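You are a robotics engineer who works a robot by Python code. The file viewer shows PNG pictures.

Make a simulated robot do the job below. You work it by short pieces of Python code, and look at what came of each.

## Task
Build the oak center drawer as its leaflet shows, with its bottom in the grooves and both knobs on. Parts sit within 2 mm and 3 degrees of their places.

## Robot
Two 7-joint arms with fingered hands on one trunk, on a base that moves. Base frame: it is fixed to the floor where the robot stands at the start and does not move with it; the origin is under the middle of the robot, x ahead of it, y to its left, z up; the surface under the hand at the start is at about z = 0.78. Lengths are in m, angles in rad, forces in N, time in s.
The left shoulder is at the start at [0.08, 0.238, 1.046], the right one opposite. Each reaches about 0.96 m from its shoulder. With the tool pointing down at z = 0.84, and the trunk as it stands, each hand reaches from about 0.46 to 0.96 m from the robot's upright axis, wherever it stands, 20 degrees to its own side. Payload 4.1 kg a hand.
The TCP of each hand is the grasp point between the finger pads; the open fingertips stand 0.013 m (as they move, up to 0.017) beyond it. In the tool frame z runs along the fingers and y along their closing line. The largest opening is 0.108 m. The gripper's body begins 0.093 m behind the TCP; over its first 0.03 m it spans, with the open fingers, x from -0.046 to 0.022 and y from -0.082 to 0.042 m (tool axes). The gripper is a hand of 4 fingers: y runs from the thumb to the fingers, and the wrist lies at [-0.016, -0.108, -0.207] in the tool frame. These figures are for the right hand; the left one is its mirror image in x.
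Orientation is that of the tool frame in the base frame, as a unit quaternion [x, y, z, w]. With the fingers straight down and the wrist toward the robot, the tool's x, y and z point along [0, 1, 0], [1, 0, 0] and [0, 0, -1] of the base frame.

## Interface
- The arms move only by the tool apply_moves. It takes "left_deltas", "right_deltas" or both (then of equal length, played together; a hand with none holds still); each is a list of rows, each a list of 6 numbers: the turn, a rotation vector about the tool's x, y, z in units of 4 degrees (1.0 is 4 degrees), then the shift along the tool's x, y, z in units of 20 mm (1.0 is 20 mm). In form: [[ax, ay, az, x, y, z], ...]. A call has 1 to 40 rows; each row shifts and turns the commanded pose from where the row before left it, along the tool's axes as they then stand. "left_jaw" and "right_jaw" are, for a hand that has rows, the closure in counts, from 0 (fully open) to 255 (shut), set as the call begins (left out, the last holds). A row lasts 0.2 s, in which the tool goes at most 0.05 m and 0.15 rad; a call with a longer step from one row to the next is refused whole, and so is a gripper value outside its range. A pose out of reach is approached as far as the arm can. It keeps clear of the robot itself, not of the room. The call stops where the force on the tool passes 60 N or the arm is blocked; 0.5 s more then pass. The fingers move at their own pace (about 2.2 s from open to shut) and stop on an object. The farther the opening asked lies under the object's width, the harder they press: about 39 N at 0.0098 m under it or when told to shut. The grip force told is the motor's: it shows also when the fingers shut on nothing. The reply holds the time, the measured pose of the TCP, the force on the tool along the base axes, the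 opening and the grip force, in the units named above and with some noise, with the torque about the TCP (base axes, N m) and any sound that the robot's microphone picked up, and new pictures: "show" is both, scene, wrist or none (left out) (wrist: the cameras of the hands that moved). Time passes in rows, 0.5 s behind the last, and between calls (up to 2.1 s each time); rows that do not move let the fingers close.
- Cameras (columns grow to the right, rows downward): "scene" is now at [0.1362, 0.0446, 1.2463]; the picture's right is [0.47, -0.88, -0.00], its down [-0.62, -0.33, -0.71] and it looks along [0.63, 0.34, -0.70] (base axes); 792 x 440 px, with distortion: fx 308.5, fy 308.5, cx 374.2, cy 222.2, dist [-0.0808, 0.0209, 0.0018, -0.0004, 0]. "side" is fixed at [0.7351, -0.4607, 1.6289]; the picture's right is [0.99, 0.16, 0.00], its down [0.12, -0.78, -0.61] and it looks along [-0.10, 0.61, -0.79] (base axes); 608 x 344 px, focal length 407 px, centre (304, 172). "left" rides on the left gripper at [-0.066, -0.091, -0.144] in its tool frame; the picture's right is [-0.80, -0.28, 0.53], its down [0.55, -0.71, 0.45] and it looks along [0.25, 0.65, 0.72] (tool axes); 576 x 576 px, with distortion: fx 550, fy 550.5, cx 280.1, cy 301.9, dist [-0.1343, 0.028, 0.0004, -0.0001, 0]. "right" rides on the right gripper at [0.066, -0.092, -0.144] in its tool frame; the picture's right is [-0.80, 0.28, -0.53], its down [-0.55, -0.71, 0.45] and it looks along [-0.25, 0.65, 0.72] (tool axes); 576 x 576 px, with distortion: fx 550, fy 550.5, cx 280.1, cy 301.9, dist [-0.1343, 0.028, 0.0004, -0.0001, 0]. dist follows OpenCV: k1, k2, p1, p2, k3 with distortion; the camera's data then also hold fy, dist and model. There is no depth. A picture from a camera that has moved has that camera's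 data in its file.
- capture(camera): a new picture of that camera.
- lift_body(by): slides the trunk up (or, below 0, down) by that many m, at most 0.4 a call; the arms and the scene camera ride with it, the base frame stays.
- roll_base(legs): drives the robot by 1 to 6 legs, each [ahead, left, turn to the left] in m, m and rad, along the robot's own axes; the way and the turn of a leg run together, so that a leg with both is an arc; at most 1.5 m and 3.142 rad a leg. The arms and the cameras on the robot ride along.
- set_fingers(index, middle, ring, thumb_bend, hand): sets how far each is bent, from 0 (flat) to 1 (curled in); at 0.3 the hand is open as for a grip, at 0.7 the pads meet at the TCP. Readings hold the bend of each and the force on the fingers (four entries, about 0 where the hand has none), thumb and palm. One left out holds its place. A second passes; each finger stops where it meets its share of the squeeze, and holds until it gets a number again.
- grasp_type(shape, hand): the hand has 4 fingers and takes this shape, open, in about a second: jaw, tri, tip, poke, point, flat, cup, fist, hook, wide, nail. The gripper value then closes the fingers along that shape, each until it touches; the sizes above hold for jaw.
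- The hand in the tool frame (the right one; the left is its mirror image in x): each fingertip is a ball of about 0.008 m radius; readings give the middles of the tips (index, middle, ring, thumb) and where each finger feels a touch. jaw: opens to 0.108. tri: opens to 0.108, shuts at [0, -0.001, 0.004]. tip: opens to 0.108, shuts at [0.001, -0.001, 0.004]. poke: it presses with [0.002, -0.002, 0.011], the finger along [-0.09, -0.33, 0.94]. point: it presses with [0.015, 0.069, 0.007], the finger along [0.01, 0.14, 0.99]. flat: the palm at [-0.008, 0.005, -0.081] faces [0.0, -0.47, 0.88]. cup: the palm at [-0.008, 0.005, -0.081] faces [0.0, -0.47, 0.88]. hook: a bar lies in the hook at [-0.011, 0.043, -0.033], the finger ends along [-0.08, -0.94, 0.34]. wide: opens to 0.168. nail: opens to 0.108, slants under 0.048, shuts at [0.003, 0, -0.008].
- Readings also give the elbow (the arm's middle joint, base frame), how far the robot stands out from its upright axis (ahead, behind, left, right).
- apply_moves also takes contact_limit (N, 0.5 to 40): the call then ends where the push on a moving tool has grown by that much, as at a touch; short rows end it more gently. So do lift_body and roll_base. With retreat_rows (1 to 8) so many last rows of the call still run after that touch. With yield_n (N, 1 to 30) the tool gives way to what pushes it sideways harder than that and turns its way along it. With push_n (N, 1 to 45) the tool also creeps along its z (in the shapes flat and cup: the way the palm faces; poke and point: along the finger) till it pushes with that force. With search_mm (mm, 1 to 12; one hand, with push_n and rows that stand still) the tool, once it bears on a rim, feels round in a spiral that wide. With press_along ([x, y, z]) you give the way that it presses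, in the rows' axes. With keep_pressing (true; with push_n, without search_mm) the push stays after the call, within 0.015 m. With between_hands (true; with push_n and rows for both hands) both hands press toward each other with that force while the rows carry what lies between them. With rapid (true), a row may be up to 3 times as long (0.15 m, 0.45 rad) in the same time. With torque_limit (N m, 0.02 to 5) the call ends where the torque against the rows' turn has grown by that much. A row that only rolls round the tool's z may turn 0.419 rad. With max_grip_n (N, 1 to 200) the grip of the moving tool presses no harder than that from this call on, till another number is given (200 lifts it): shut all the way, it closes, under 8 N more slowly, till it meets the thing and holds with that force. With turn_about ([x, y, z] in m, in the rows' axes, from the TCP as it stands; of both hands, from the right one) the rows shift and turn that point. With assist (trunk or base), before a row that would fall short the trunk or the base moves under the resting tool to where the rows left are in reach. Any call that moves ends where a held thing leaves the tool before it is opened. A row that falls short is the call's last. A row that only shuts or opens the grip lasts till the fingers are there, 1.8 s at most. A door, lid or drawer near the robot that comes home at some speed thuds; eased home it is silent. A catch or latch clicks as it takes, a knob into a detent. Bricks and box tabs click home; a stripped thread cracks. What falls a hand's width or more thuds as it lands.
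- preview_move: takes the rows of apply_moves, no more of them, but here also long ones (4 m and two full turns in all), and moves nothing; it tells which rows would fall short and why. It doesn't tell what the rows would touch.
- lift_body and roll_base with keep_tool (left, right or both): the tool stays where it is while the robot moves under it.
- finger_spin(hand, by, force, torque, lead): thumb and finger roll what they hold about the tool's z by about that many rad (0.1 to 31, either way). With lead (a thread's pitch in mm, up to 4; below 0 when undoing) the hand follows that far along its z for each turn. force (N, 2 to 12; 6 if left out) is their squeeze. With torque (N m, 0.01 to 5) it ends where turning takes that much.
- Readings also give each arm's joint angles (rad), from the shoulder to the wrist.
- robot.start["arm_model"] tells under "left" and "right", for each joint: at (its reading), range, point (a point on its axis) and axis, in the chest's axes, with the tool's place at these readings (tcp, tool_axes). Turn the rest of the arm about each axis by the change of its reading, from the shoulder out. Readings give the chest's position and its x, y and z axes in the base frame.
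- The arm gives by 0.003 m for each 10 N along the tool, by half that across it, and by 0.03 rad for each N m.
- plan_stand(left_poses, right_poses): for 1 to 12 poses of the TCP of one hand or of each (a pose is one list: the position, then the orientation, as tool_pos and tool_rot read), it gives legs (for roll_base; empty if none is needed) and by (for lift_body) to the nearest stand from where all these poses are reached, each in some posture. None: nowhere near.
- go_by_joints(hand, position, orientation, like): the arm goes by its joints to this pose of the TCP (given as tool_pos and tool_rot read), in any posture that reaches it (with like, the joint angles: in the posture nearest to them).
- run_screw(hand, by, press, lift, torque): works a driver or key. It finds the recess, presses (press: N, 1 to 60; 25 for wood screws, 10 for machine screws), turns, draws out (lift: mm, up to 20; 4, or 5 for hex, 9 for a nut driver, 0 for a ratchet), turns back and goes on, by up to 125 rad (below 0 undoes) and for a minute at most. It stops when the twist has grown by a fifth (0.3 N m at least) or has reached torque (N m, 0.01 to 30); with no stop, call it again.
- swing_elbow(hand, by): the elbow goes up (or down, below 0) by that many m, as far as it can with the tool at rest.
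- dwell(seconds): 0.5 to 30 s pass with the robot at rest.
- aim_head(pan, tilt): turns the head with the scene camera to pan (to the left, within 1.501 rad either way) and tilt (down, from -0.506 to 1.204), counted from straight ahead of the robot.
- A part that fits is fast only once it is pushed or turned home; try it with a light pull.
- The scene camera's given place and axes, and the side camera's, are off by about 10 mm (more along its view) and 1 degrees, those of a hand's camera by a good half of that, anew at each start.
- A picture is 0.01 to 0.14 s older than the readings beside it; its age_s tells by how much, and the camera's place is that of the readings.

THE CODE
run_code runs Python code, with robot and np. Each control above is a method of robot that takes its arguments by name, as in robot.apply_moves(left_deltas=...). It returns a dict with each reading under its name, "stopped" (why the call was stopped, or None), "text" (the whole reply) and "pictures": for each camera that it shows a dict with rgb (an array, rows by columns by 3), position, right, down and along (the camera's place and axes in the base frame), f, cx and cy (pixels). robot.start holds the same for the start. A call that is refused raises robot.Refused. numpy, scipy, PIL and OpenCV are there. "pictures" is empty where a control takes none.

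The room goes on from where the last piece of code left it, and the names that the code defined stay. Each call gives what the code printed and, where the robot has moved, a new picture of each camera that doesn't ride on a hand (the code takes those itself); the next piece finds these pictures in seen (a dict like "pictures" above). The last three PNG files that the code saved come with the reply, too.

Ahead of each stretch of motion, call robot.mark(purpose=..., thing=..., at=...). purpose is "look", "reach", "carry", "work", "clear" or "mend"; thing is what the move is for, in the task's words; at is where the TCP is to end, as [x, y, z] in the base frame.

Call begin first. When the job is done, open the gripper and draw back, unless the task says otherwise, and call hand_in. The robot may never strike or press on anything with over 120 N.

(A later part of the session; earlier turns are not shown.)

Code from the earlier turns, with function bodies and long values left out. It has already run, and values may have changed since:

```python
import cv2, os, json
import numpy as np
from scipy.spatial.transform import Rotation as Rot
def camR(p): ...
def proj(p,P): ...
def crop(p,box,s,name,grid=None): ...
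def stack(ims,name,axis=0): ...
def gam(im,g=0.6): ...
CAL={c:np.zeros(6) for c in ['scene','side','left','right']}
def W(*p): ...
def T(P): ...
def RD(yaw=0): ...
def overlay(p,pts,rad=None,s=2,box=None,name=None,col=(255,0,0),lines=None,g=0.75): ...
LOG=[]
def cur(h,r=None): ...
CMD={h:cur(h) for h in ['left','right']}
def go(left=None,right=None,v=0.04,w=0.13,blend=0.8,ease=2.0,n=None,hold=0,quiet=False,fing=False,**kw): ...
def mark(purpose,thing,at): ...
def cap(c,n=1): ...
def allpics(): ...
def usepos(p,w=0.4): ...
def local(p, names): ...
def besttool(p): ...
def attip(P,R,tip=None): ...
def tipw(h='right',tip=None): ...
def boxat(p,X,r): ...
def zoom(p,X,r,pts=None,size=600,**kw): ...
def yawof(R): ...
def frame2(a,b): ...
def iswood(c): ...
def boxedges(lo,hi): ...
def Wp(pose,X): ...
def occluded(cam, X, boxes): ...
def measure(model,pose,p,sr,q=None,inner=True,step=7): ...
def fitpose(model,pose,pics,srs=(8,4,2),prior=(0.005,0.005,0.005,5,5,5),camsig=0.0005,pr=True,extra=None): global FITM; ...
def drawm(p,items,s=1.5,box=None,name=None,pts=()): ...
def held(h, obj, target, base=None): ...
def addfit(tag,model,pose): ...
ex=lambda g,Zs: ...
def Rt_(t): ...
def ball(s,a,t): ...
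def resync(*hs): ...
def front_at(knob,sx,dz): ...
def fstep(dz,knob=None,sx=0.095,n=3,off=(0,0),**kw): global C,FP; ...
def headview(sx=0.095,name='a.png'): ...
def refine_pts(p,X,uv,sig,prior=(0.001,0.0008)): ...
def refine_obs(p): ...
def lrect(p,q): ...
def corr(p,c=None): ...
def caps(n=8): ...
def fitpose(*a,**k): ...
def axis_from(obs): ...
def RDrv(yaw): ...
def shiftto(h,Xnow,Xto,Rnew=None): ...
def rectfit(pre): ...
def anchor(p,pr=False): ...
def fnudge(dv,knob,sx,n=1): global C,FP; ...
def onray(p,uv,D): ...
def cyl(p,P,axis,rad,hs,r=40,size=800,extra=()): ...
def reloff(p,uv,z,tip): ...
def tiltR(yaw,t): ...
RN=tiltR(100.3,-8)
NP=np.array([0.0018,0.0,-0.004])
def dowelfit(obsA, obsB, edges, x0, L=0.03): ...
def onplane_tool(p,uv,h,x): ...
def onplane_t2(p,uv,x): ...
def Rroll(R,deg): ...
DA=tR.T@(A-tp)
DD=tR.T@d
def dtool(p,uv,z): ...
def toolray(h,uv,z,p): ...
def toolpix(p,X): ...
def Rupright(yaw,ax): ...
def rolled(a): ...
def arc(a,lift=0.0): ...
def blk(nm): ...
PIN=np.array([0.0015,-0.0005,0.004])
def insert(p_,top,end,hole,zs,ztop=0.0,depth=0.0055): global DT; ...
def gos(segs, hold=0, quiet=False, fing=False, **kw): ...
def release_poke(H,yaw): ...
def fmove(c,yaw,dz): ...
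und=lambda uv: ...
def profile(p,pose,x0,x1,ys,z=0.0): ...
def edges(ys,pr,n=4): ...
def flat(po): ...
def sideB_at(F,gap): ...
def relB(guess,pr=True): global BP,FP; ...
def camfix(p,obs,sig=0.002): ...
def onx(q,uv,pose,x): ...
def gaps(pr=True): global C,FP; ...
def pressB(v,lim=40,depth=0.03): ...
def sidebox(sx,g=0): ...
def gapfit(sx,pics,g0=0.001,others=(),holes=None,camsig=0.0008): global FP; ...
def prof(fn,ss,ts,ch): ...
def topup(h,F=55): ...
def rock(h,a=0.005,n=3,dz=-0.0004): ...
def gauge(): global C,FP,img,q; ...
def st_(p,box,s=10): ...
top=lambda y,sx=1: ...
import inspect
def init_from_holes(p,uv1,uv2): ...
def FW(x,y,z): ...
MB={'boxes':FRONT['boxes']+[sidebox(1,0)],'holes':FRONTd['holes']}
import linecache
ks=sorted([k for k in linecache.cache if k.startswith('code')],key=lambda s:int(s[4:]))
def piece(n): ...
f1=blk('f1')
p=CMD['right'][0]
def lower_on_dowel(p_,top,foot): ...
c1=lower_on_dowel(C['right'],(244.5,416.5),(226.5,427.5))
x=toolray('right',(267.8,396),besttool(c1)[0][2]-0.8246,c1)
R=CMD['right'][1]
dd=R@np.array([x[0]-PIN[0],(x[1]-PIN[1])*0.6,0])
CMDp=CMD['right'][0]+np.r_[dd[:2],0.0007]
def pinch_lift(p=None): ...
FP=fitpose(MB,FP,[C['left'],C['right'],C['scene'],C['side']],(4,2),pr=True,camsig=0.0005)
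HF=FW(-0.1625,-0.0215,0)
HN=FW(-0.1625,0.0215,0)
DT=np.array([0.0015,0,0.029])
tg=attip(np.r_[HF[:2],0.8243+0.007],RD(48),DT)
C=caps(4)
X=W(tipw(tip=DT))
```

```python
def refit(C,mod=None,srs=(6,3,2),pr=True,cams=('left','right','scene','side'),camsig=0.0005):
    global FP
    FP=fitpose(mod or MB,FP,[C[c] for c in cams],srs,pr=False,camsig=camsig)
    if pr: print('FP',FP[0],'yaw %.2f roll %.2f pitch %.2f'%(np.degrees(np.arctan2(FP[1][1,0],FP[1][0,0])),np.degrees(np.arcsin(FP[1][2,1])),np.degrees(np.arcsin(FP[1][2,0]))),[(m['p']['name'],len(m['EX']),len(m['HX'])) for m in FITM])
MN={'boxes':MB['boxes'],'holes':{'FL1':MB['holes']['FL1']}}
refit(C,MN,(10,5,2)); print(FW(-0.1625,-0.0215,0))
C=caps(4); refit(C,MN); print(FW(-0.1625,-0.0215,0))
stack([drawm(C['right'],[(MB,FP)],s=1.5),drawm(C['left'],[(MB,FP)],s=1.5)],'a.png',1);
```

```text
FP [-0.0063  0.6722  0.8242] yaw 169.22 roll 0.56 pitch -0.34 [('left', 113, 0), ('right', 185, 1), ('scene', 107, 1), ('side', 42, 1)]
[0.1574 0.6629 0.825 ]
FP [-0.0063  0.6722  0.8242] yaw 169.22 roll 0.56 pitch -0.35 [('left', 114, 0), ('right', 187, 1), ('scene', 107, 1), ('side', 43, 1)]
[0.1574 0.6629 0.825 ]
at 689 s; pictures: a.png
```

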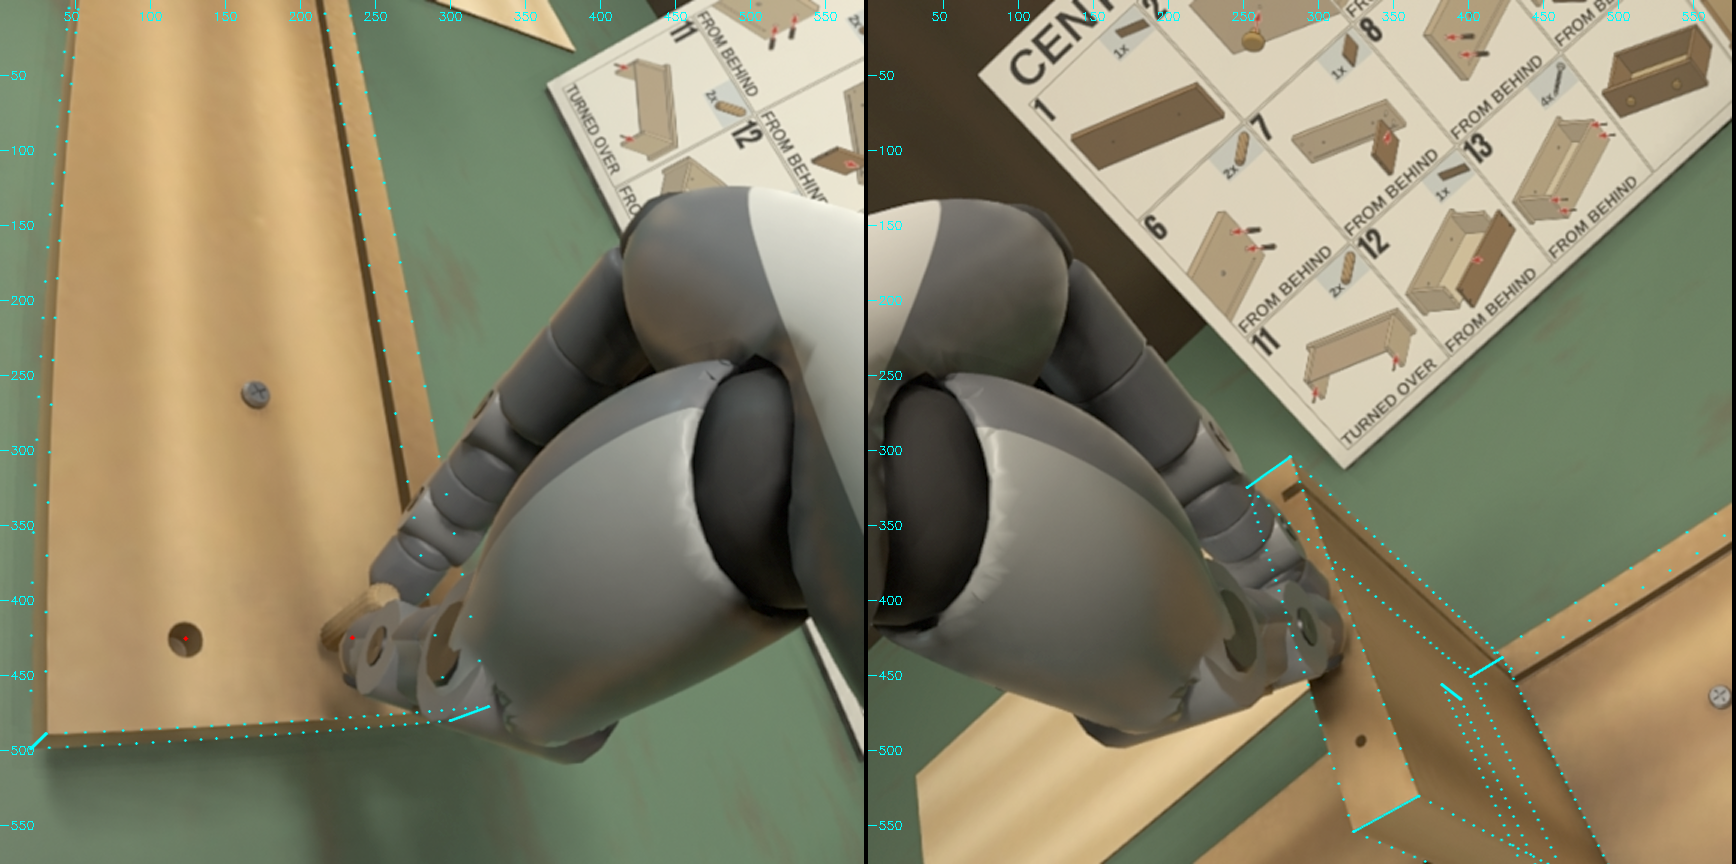

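```python
r=go(left=[CMD['left'][0]+[0,0,0.0035]],n=2,ease=0,hold=3)
C=caps(6); refit(C,MN); 
def hole_in(camname,X):
    # where the fitted hole lies as the uncorrected hand camera sees it
    m=[m for m in FITM if m['p']['name']==camname][0]; return proj(m['q'],W(X))[0]
HF=FW(-0.1625,-0.0215,0); uvh=hole_in('right',HF); print(HF,uvh)
tp,tR=besttool(C['right'])
E=toolray('right',(222.5,424),0.0293,C['right']); Tp=toolray('right',(256.5,396),0.0,C['right']); print(E,Tp)
q=corr(C['right'],CAL['right'])
def ringpix(c,ax,rad=0.004):
    ax=np.array(ax)/np.linalg.norm(ax); e1=np.cross(ax,[1,0.3,0.1]); e1/=np.linalg.norm(e1); e2=np.cross(ax,e1)
    return [c+rad*(np.cos(t)*e1+np.sin(t)*e2) for t in np.linspace(0,2*np.pi,20,endpoint=False)]
def drawtool(p,Xs,box,s=8,uvs=()):
    im=gam(crop(p,box,s,None,10),0.7)
    for uv in list(toolpix(p,Xs))+list(uvs): cv2.circle(im,(int((uv[0]-box[0]+.5)*s),int((uv[1]-box[1]+.5)*s)),2,(255,0,0),-1)
    return im
ax=E-Tp; ax/=np.linalg.norm(ax)
stack([drawtool(C['right'],ringpix(E,ax,0.0032)+ringpix(E-ax*0.001,ax)+ringpix(Tp,ax,0.0032),(195,370,285,460),9,[uvh]),zoom(C['scene'],W(HF),15,[W(tp+tR@E),W(tp+tR@Tp),W(HF)],size=780)],'a.png',1);
```

```text
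left p [-0.1687  0.7045  0.9864] d(mm) [-1.2 -3.7 -4.3] dR [-0.3  0.3  0. ] F [0.9 0.9 2.2] M [-0.02 -0.05 -0.01] w 0.0 g 4.7
  | left_mean force: [0.58, -0.55, 3.07] | right_mean force: [0.05, 0.18, -0.04] | right_touch: [[0.0037, 0.0029, 0.0052], -, -, [0.0028, -0.0031, 0.0035]] | left joints allow a turn about the tool's z of: [0.873, -1.571] | stops so far: 3, the hardest at 68 N
FP [-0.0061  0.6722  0.8237] yaw 169.31 roll 0.37 pitch -0.10 [('left', 116, 0), ('right', 193, 1), ('scene', 105, 1), ('side', 41, 1)]
[0.1576 0.6632 0.8239] [233.7634 427.5218]
[ 0.0022 -0.0009  0.0293] [ 0.0047 -0.0013  0.    ]
at 690 s; pictures: scene, side, a.png
```

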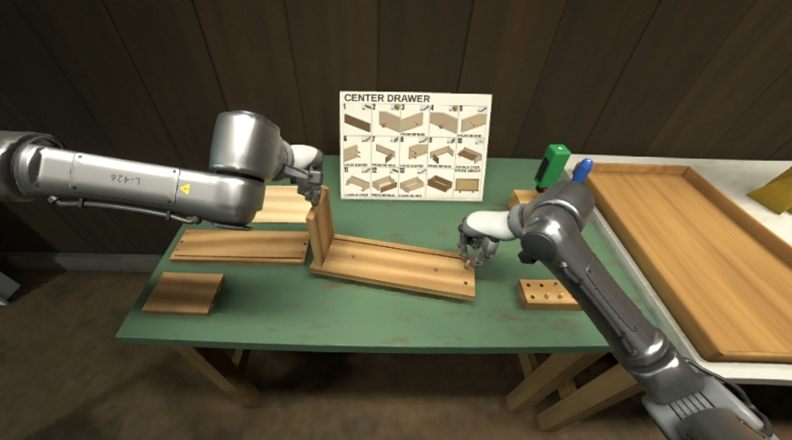

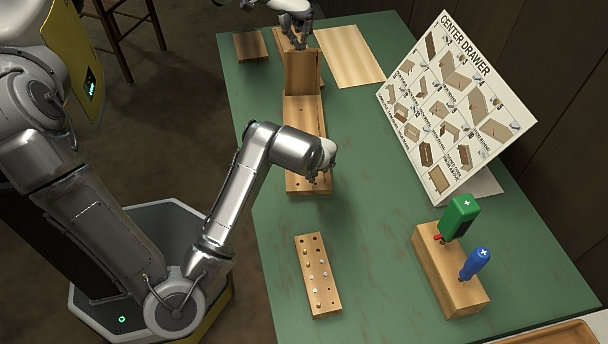

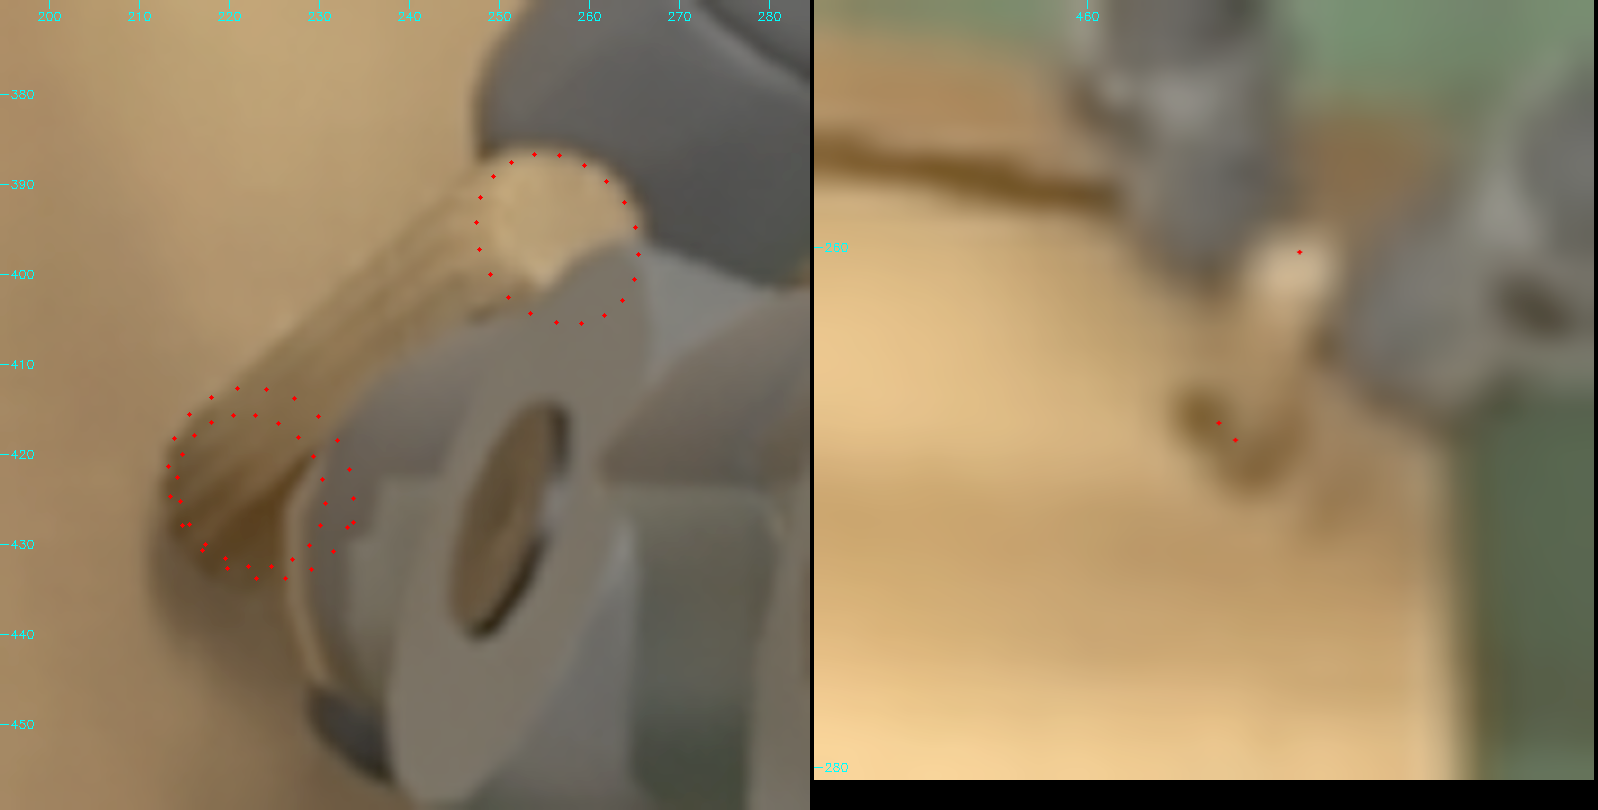

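```python
def as_tool_sees(camname,X):
    m=[m for m in FITM if m['p']['name']==camname][0]; q=m['q']; q0=corr(m['p'],CAL[camname])
    return T(q0['position']+camR(q0)@(camR(q).T@(W(X)-q['position'])))
def insert2(p_,E,Tp,Hh,depth=0.0055,maxrot=8):
    global DT
    DT=E; tp,tR=besttool(p_); Ew=tp+tR@E; ax=tR@(E-Tp); ax/=np.linalg.norm(ax)
    dR=Rot.align_vectors([[0,0,-1.]],[ax])[0]; print('end',Ew,'hole',Hh,'axis',ax,'turn',np.degrees(dR.as_rotvec()))
    Rn=dR.as_matrix()@CMD['right'][1]; h=Ew[2]-Hh[2]
    p=CMD['right'][0]+tR@E-dR.as_matrix()@tR@E+np.r_[(Hh-Ew)[:2],0]
    mark('work','dowel',p-[0,0,h+0.012])
    go(right=[(p+[0,0,-(h-0.0035)],Rn)],n=4,ease=1,quiet=True)
    r=go(right=[p+[0,0,-h-depth]],v=0.002,ease=0,contact_limit=4,fing=True)
    print('end now',tipw(tip=DT)); return r
Hh=as_tool_sees('right',HF)
r=insert2(C['right'],E,Tp,Hh)
C=caps(4); refit(C,MN); HF=FW(-0.1625,-0.0215,0)
stack([cyl(C['right'],HF,[0,0,1],0.004,[0,0.025],r=45,size=720),cyl(C['scene'],HF,[0,0,1],0.004,[0,0.026],r=12,size=720)],'a.png',1);
```

```text
end [0.1567 0.6574 0.8293] hole [0.1581 0.6646 0.8243] axis [ 0.0508  0.0775 -0.9957] turn [-4.4495  2.9141  0.    ]
STOPPED: stopped in row 4 (right hand): the held thing left the tool; the commanded pose is now the measured one
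right p [0.1609 0.6675 0.8568] d(mm) [-0.1 -2.7 -1.7] dR [ 0.9 -0.6 -0.4] F [ 0.4 -0.3  0.3] M [ 0.01 -0.04  0.01] w 0.0 g 3.0
  | right joints allow a turn about the tool's z of: [1.222, -3.491] | stops so far: 3, the hardest at 68 N | stopped in row 4 (right hand): the held thing left the tool; the commanded pose is now the measured one
right p [0.1614 0.6687 0.8496] d(mm) [ 0.5 -1.5  0.1] dR [ 0.  0. -0.] F [ 0.7 -0.1  0.5] M [-0.01 -0.02  0.04] w 0.0 g 4.6
   ff [0.0, 0.1, 0.0, 0.0, 0.0, 0.0] tips [[0.0019, 0.0039, 0.0042], [-0.009, -0.0029, -0.0609], [-0.0262, -0.0056, -0.0691], [0.0015, -0.0083, 0.0018]] bend [0.7, 0.99, 1.0, 0.71]
  | right joints allow a turn about the tool's z of: [1.396, -3.316] | stops so far: 3, the hardest at 68 N
end now [0.1594 0.6647 0.8205]
FP [-0.006   0.672   0.8241] yaw 169.36 roll 0.51 pitch -0.04 [('left', 117, 0), ('right', 110, 1), ('scene', 107, 1), ('side', 29, 1)]
at 694 s; pictures: scene, side, a.png
```

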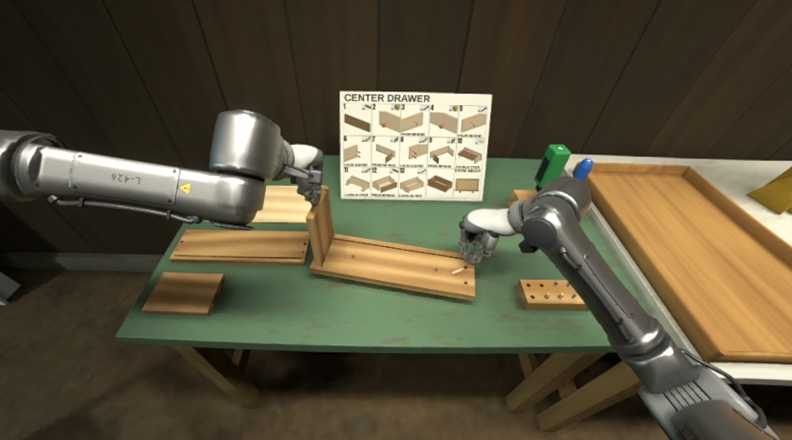

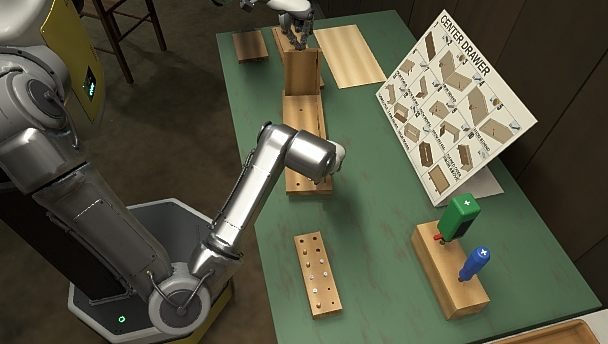

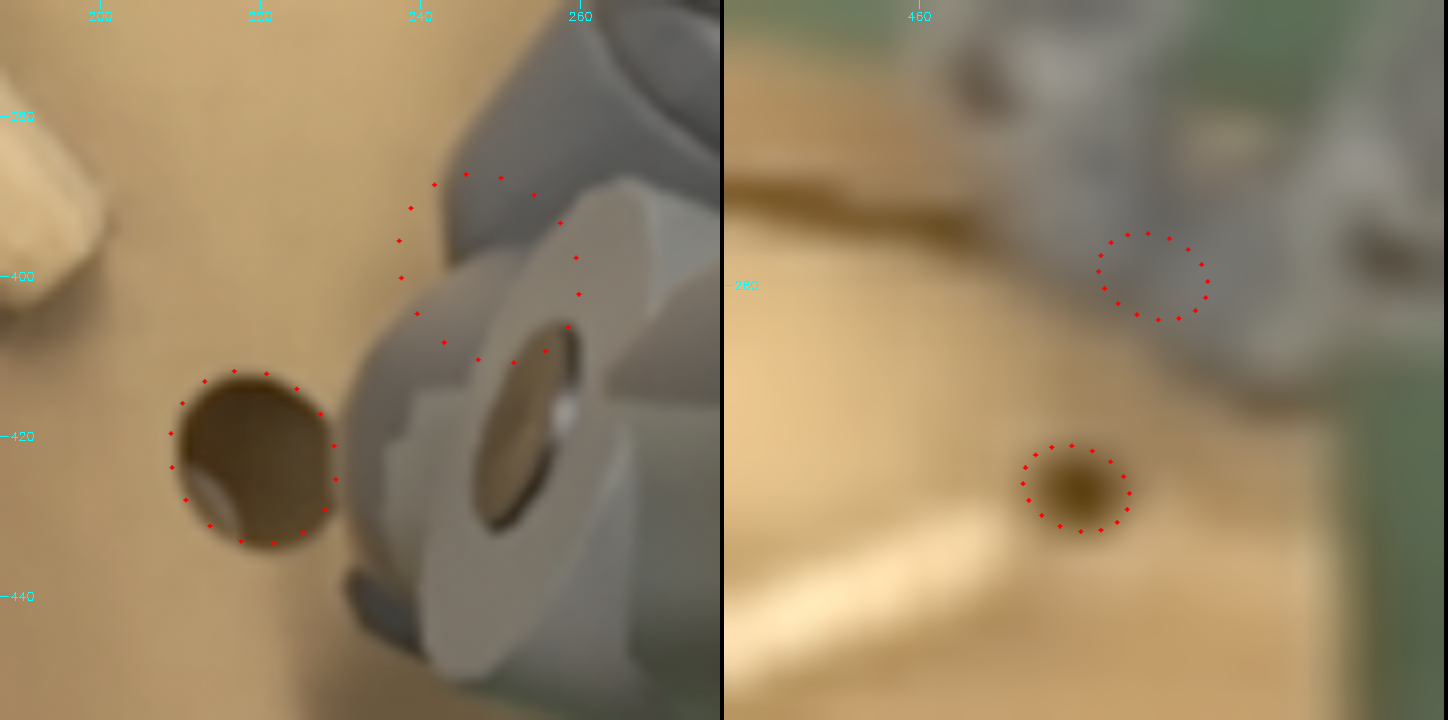

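```python
idx=[int(k[4:]) for k in ks if "shape='nail'" in ''.join(linecache.cache[k][2])]; print(idx)
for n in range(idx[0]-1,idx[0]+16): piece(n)
stack([gam(C['right']['rgb'],.8),zoom(C['scene'],W(HF),30,[],size=600)],'a.png',1);
```

```text
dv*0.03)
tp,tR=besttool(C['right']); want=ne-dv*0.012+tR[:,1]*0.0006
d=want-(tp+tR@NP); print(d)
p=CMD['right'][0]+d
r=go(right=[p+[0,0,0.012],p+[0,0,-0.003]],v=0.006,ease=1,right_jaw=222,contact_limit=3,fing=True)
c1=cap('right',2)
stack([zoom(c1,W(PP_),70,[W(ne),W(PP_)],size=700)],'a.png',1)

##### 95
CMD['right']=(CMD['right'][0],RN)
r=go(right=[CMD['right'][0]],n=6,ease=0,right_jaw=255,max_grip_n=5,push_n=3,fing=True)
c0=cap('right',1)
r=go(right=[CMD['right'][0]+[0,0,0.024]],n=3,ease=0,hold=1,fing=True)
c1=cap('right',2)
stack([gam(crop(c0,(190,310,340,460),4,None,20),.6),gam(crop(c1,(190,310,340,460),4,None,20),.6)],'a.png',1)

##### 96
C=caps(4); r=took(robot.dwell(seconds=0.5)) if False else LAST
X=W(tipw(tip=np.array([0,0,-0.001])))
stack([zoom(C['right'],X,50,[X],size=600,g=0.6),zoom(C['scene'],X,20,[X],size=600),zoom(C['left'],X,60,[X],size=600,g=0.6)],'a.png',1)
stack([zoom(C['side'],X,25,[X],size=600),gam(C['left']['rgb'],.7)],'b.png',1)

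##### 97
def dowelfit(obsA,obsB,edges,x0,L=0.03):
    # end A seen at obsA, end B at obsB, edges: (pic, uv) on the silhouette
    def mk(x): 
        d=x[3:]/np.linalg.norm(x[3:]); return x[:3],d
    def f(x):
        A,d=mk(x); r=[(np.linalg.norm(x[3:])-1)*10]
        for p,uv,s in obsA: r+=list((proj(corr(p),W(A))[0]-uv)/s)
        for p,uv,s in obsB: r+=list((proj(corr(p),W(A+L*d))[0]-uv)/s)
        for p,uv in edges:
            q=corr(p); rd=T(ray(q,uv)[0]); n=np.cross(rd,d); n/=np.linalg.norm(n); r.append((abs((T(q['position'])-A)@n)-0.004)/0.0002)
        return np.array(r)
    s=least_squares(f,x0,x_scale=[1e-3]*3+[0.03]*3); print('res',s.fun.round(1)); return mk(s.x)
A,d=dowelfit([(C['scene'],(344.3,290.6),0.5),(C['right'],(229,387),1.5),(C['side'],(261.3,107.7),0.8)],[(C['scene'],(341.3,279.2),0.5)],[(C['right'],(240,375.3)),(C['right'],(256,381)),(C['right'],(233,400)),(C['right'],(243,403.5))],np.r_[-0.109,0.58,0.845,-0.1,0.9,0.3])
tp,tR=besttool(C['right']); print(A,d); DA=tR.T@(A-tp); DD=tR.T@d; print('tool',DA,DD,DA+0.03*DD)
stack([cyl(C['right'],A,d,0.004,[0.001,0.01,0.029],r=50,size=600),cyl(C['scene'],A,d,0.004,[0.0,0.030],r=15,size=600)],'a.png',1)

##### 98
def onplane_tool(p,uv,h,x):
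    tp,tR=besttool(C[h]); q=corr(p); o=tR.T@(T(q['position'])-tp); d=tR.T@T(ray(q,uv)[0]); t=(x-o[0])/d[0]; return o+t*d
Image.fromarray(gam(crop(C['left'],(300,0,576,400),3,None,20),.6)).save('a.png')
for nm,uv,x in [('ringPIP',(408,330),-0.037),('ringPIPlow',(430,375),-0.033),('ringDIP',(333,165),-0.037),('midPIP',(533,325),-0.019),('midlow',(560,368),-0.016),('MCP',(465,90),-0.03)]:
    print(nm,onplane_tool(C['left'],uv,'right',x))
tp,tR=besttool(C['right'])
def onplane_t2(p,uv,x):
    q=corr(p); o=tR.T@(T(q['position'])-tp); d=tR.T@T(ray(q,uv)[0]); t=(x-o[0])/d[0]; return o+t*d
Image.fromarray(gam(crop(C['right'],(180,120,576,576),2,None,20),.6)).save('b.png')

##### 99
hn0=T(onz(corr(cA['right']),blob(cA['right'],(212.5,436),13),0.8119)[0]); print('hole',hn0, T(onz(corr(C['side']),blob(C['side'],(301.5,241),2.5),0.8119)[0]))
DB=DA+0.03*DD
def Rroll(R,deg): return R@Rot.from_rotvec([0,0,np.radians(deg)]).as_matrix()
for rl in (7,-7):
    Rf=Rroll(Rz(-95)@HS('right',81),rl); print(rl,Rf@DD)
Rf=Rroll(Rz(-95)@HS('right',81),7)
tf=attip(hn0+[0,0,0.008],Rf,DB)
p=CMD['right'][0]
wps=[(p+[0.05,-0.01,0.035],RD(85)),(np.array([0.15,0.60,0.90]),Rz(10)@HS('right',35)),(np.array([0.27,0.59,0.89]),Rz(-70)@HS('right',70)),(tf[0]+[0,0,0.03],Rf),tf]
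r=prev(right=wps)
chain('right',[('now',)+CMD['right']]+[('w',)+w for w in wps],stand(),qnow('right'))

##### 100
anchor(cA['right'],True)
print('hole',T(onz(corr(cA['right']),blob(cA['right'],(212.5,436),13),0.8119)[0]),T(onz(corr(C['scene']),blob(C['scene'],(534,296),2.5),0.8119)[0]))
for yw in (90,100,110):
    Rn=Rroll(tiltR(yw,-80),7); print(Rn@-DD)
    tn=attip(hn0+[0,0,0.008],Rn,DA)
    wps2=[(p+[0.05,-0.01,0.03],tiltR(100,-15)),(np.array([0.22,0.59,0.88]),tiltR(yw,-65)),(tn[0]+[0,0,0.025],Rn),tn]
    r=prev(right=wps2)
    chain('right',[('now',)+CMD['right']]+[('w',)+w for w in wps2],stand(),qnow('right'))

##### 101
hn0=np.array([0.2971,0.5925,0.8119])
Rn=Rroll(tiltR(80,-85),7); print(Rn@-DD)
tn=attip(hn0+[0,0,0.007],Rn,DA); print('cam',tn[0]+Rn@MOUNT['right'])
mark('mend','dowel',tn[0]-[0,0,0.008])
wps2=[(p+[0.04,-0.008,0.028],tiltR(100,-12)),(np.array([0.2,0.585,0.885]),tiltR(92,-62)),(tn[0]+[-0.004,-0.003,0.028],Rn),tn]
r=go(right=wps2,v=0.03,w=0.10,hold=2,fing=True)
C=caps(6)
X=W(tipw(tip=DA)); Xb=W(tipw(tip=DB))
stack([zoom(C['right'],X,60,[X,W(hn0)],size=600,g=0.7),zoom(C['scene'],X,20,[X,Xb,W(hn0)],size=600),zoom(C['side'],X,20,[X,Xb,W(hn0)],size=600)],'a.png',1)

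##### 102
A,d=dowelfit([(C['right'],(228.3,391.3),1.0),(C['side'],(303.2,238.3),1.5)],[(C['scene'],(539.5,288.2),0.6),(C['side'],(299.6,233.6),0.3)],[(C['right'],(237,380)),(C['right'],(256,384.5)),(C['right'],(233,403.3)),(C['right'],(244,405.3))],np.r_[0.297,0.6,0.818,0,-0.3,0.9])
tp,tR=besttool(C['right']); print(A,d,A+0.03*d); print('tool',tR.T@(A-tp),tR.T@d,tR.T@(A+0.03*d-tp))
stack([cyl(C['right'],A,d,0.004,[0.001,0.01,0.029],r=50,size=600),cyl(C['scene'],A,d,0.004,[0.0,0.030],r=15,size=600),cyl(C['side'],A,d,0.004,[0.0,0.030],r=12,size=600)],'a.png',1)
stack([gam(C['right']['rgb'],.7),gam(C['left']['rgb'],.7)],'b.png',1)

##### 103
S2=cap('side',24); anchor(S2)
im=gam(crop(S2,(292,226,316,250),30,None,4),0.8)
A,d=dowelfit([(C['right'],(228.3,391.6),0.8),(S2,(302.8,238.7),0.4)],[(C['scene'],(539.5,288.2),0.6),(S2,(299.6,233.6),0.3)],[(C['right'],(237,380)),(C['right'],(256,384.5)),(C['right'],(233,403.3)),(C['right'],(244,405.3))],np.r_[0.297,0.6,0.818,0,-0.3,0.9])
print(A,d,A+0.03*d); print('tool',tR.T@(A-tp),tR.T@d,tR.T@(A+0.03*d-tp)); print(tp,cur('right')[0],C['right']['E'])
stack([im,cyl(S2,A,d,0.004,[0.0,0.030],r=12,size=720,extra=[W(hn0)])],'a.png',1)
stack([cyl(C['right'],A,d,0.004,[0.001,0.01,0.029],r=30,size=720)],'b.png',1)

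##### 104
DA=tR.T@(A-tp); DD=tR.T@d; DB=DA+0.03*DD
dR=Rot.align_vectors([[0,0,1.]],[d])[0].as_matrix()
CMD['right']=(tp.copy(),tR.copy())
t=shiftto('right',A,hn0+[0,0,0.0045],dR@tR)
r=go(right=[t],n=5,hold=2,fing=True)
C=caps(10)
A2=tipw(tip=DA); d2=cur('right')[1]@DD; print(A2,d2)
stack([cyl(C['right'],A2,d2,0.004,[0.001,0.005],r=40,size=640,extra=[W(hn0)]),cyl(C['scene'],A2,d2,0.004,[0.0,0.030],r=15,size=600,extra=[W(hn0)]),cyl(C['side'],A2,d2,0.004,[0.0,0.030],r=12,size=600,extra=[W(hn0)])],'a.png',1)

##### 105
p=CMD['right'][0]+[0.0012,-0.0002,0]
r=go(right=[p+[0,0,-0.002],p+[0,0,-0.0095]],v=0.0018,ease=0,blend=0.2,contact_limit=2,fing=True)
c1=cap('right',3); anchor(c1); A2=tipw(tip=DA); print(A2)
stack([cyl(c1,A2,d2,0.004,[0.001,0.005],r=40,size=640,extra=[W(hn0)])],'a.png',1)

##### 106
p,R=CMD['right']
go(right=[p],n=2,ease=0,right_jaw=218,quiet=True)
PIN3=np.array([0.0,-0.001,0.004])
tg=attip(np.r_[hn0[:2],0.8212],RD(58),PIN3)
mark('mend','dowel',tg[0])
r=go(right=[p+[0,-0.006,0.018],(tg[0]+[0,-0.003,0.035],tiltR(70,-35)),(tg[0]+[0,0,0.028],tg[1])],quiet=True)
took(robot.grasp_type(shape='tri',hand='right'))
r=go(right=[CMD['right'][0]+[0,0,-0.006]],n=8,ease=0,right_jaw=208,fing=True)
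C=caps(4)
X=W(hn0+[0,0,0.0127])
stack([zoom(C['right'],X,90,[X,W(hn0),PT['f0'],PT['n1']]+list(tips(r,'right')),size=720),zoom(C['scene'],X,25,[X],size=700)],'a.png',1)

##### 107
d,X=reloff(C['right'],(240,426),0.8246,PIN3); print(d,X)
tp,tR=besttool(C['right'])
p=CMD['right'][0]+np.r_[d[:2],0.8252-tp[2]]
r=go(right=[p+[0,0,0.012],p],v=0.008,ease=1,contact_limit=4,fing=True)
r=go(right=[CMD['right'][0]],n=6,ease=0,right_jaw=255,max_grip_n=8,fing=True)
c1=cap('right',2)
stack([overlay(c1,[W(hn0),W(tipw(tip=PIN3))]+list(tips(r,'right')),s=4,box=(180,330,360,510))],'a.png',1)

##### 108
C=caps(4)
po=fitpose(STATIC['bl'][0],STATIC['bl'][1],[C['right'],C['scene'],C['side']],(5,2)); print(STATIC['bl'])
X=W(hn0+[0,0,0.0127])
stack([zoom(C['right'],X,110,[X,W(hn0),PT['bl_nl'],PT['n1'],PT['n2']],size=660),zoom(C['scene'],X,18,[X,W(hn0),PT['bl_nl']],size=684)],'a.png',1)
at 694 s; pictures: a.png
```

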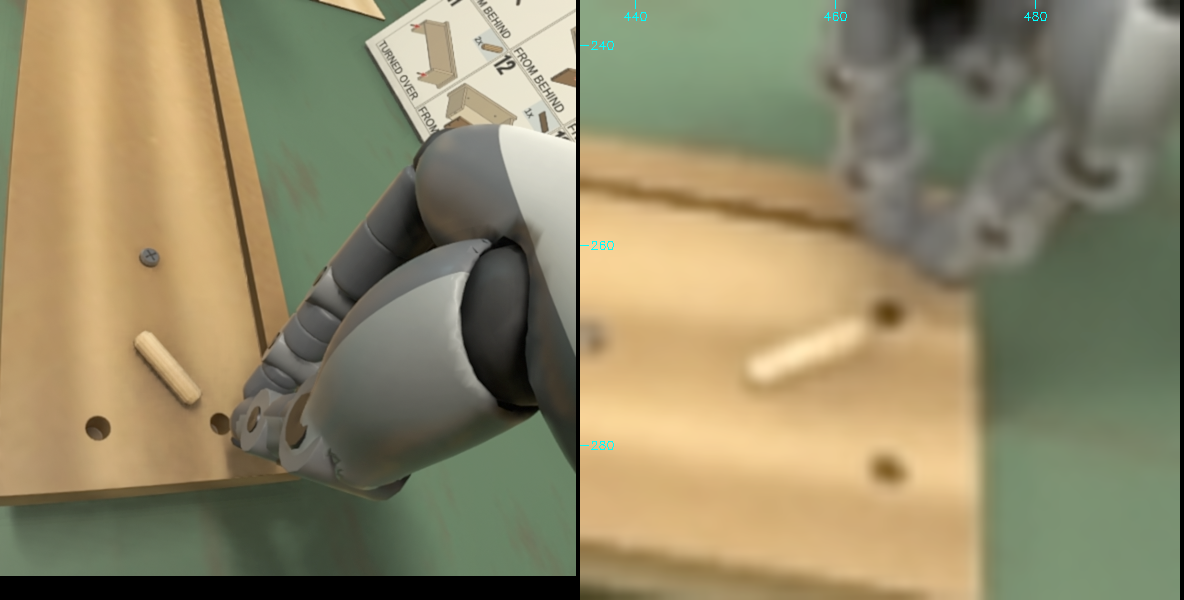

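```python
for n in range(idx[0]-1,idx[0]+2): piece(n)
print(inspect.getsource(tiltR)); print('NP',NP,'DA',DA,'DD',DD,'RN',RN)
for L_ in LOG:
    if L_['right_shape']=='nail':
        pr_,Rr=cur('right',L_); print(L_['t'],pr_,'z',Rr[:,2].round(2),'y',Rr[:,1].round(2),np.array(L_['right_fingertips']).round(4).tolist(),L_['right_finger forces'],L_.get('right_touch'),L_['right_grip_width'],T(L_['right_ft_force']).round(1))
```

```text
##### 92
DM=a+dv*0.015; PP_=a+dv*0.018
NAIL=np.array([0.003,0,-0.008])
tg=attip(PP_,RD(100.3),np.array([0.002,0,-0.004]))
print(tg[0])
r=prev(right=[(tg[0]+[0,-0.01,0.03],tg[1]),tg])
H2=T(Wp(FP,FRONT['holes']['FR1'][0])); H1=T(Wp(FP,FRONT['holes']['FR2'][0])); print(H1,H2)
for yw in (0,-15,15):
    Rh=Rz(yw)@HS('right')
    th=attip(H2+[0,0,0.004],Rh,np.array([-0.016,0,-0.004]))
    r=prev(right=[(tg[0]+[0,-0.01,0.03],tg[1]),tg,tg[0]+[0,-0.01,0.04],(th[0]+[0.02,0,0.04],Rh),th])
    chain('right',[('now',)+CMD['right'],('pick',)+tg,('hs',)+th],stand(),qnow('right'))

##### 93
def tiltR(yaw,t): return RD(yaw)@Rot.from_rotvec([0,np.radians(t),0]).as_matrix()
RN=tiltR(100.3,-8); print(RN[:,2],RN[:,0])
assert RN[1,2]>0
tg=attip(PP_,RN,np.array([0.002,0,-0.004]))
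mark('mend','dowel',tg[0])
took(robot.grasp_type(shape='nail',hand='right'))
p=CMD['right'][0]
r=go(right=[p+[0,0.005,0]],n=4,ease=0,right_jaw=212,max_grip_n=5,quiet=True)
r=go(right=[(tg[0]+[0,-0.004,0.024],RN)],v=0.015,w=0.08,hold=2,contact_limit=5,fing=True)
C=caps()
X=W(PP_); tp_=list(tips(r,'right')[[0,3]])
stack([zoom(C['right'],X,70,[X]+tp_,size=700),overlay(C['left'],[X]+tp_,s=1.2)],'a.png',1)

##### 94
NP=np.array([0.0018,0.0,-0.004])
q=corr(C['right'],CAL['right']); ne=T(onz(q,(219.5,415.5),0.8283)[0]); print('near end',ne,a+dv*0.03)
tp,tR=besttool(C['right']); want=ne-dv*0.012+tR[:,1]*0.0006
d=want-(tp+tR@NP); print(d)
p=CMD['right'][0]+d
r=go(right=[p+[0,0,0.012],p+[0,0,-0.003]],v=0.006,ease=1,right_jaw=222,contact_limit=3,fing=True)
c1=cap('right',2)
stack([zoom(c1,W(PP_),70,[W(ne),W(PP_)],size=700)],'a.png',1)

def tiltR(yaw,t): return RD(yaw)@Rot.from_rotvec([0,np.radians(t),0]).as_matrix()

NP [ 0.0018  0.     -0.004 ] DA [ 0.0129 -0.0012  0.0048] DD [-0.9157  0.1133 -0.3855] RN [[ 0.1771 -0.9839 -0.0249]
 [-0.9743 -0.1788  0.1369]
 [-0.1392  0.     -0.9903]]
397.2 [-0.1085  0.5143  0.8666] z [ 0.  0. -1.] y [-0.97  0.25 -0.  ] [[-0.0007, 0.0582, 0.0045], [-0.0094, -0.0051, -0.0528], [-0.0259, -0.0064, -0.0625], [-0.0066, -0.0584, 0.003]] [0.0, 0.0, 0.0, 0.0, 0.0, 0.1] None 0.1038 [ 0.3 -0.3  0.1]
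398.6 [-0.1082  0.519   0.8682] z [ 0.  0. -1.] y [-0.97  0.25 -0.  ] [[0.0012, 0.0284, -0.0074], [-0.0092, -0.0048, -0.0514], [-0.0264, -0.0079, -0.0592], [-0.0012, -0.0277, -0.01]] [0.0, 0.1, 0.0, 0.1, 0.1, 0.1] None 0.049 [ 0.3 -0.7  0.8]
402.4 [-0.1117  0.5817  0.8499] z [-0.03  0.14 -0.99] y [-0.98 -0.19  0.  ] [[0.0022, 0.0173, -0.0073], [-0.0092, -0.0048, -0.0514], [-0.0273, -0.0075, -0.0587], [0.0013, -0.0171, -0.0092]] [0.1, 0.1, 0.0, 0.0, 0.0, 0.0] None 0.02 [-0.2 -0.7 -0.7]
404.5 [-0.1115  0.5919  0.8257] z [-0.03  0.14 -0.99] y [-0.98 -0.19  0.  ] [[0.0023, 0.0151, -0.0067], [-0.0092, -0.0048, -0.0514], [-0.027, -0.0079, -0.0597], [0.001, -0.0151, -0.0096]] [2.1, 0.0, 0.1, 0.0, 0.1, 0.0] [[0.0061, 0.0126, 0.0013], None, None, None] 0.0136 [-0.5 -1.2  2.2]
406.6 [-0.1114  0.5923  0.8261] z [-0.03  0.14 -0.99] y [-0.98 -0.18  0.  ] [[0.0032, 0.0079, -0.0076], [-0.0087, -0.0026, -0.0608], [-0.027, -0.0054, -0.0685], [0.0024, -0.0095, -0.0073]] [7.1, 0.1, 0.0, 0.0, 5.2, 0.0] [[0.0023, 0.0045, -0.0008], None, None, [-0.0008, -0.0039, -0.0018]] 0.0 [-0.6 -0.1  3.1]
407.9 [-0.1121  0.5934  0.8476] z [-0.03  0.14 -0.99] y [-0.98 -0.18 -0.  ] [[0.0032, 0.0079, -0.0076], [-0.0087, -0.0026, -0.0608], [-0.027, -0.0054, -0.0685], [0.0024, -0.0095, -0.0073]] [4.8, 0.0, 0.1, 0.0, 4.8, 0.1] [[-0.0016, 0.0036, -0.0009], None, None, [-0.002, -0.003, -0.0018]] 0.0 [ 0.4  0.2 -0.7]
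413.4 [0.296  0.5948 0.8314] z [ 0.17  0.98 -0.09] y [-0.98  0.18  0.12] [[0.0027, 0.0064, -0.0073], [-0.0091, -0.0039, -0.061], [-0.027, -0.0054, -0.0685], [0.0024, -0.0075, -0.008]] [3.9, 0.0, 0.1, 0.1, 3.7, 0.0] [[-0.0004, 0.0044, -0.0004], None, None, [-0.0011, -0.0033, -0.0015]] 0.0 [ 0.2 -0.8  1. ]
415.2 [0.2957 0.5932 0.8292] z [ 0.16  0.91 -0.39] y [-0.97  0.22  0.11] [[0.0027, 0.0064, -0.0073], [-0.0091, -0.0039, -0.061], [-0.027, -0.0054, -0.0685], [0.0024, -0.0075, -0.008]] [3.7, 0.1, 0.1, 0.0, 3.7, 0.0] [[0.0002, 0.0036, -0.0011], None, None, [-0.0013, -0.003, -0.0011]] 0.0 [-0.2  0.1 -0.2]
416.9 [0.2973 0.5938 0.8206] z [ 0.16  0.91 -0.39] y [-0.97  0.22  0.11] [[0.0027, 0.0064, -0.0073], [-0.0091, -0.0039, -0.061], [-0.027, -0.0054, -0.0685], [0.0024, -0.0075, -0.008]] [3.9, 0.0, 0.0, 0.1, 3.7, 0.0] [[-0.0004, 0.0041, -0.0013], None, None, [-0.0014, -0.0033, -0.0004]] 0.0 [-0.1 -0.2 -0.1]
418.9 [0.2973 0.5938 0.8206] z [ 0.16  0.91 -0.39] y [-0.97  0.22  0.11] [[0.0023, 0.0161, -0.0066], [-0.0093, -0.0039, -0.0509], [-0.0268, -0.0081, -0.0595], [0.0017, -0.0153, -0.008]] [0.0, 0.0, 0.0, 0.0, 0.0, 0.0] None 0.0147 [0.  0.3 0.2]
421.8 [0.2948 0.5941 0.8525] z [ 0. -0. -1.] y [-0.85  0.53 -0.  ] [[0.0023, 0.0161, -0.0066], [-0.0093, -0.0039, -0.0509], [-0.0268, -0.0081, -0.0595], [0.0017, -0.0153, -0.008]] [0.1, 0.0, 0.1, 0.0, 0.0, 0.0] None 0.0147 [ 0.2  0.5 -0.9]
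at 694 s; pictures: none, as the robot has not moved
```

```python
for L_ in LOG:
    if 422<L_['t']<475 or 680<L_['t']:
        if max(L_['right_finger forces'])>0.8:
            print(L_['t'],L_['right_shape'],cur('right',L_)[0],np.array(L_['right_fingertips'])[[0,1,3]].round(4).tolist(),L_['right_finger forces'],L_.get('right_touch'),L_['right_grasp_force'])
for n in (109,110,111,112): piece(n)
stack([overlay(C['right'],[],s=8,box=(120,320,220,420)),zoom(C['scene'],W(HF+[-0.02,-0.008,0]),12,[],size=790)],'a.png',1);
```

```text
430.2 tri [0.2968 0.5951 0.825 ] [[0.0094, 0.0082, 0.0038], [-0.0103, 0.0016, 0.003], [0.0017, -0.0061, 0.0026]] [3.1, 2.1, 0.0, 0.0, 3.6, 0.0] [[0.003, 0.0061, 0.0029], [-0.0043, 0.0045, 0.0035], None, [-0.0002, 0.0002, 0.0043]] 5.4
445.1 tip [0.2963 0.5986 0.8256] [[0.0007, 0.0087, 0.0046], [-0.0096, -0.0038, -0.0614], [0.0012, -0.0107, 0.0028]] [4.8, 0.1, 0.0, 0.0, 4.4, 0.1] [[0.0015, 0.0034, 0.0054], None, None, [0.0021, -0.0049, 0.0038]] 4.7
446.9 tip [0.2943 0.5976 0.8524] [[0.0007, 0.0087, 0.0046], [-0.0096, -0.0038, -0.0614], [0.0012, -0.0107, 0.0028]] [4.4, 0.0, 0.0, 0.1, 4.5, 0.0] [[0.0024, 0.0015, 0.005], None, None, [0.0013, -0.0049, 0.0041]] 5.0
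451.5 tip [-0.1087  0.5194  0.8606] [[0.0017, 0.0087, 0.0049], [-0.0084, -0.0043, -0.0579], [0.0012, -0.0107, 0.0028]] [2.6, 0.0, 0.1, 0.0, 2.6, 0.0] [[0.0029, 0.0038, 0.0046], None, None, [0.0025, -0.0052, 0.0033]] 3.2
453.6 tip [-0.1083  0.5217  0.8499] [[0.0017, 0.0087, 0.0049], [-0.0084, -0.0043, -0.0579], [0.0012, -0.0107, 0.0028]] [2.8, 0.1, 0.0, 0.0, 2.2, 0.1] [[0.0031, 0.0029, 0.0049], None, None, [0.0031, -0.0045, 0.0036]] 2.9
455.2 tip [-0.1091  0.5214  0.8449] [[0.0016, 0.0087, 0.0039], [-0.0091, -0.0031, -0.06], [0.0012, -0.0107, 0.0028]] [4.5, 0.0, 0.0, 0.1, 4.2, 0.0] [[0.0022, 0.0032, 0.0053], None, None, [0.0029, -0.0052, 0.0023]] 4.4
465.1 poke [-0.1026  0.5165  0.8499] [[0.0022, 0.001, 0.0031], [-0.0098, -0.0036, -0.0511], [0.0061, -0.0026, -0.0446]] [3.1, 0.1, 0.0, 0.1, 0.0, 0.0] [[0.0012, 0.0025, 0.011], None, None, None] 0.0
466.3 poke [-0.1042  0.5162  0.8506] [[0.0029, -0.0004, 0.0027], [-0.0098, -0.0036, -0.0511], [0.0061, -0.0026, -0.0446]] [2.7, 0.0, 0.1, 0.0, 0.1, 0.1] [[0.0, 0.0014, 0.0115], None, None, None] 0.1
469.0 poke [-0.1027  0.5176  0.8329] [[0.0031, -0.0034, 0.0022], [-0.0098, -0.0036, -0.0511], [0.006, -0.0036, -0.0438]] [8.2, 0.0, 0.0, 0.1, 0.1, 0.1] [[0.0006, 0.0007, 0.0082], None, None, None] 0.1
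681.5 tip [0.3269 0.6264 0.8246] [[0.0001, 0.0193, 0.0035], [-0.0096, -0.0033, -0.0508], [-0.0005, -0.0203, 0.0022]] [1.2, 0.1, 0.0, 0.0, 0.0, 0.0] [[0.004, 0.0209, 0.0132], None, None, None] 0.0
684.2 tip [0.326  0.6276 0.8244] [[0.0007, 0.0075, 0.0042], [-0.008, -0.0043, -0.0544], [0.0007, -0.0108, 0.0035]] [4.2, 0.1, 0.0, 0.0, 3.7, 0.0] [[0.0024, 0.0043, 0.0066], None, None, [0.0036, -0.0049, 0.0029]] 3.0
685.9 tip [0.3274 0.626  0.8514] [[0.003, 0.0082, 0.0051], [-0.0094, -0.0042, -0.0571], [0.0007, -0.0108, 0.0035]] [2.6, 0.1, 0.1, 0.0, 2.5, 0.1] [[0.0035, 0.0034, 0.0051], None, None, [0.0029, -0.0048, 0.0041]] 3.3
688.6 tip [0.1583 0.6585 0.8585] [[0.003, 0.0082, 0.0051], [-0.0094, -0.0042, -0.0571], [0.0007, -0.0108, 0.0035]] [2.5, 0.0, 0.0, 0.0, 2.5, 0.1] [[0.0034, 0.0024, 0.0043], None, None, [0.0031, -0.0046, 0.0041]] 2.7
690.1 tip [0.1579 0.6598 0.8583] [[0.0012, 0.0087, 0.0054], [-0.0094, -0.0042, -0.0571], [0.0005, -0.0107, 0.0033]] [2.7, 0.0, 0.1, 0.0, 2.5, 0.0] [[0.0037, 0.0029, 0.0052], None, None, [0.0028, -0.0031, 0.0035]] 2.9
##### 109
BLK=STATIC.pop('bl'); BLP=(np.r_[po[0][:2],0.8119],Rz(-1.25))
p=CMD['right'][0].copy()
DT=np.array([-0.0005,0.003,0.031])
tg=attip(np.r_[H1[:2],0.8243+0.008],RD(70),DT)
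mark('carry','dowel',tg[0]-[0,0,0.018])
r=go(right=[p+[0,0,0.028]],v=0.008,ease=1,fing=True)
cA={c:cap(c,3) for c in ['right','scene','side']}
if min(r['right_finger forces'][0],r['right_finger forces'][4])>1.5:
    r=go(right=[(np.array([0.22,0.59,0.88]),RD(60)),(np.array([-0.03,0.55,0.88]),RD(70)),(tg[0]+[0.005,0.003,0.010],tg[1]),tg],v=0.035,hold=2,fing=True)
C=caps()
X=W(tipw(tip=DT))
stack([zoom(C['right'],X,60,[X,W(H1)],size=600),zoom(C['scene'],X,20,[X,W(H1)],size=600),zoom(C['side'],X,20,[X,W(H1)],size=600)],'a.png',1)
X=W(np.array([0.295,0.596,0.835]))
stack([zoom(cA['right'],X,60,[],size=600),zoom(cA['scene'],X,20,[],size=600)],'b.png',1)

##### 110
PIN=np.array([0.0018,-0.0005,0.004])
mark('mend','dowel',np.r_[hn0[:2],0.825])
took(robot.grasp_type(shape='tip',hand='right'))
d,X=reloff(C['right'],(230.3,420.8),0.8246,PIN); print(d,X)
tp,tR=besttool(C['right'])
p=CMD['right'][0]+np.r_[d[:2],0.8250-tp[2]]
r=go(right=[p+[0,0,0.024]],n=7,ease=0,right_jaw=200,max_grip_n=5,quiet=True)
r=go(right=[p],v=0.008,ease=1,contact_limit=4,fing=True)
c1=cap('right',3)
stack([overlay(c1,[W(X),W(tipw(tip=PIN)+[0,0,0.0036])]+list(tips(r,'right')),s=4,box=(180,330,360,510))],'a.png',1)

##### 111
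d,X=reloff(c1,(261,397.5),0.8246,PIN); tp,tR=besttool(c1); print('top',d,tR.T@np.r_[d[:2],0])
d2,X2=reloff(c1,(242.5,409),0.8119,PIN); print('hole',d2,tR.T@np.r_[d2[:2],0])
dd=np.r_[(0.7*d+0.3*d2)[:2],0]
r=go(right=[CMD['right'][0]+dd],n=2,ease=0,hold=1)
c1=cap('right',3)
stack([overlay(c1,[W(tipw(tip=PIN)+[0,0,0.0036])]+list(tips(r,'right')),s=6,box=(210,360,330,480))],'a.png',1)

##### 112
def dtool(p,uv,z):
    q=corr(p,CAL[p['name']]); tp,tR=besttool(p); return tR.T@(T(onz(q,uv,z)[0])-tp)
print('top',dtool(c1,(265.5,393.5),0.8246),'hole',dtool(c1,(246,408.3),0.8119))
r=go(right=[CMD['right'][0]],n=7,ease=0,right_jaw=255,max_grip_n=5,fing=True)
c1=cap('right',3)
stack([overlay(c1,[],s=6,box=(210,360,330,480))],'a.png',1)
at 694 s; pictures: a.png
```

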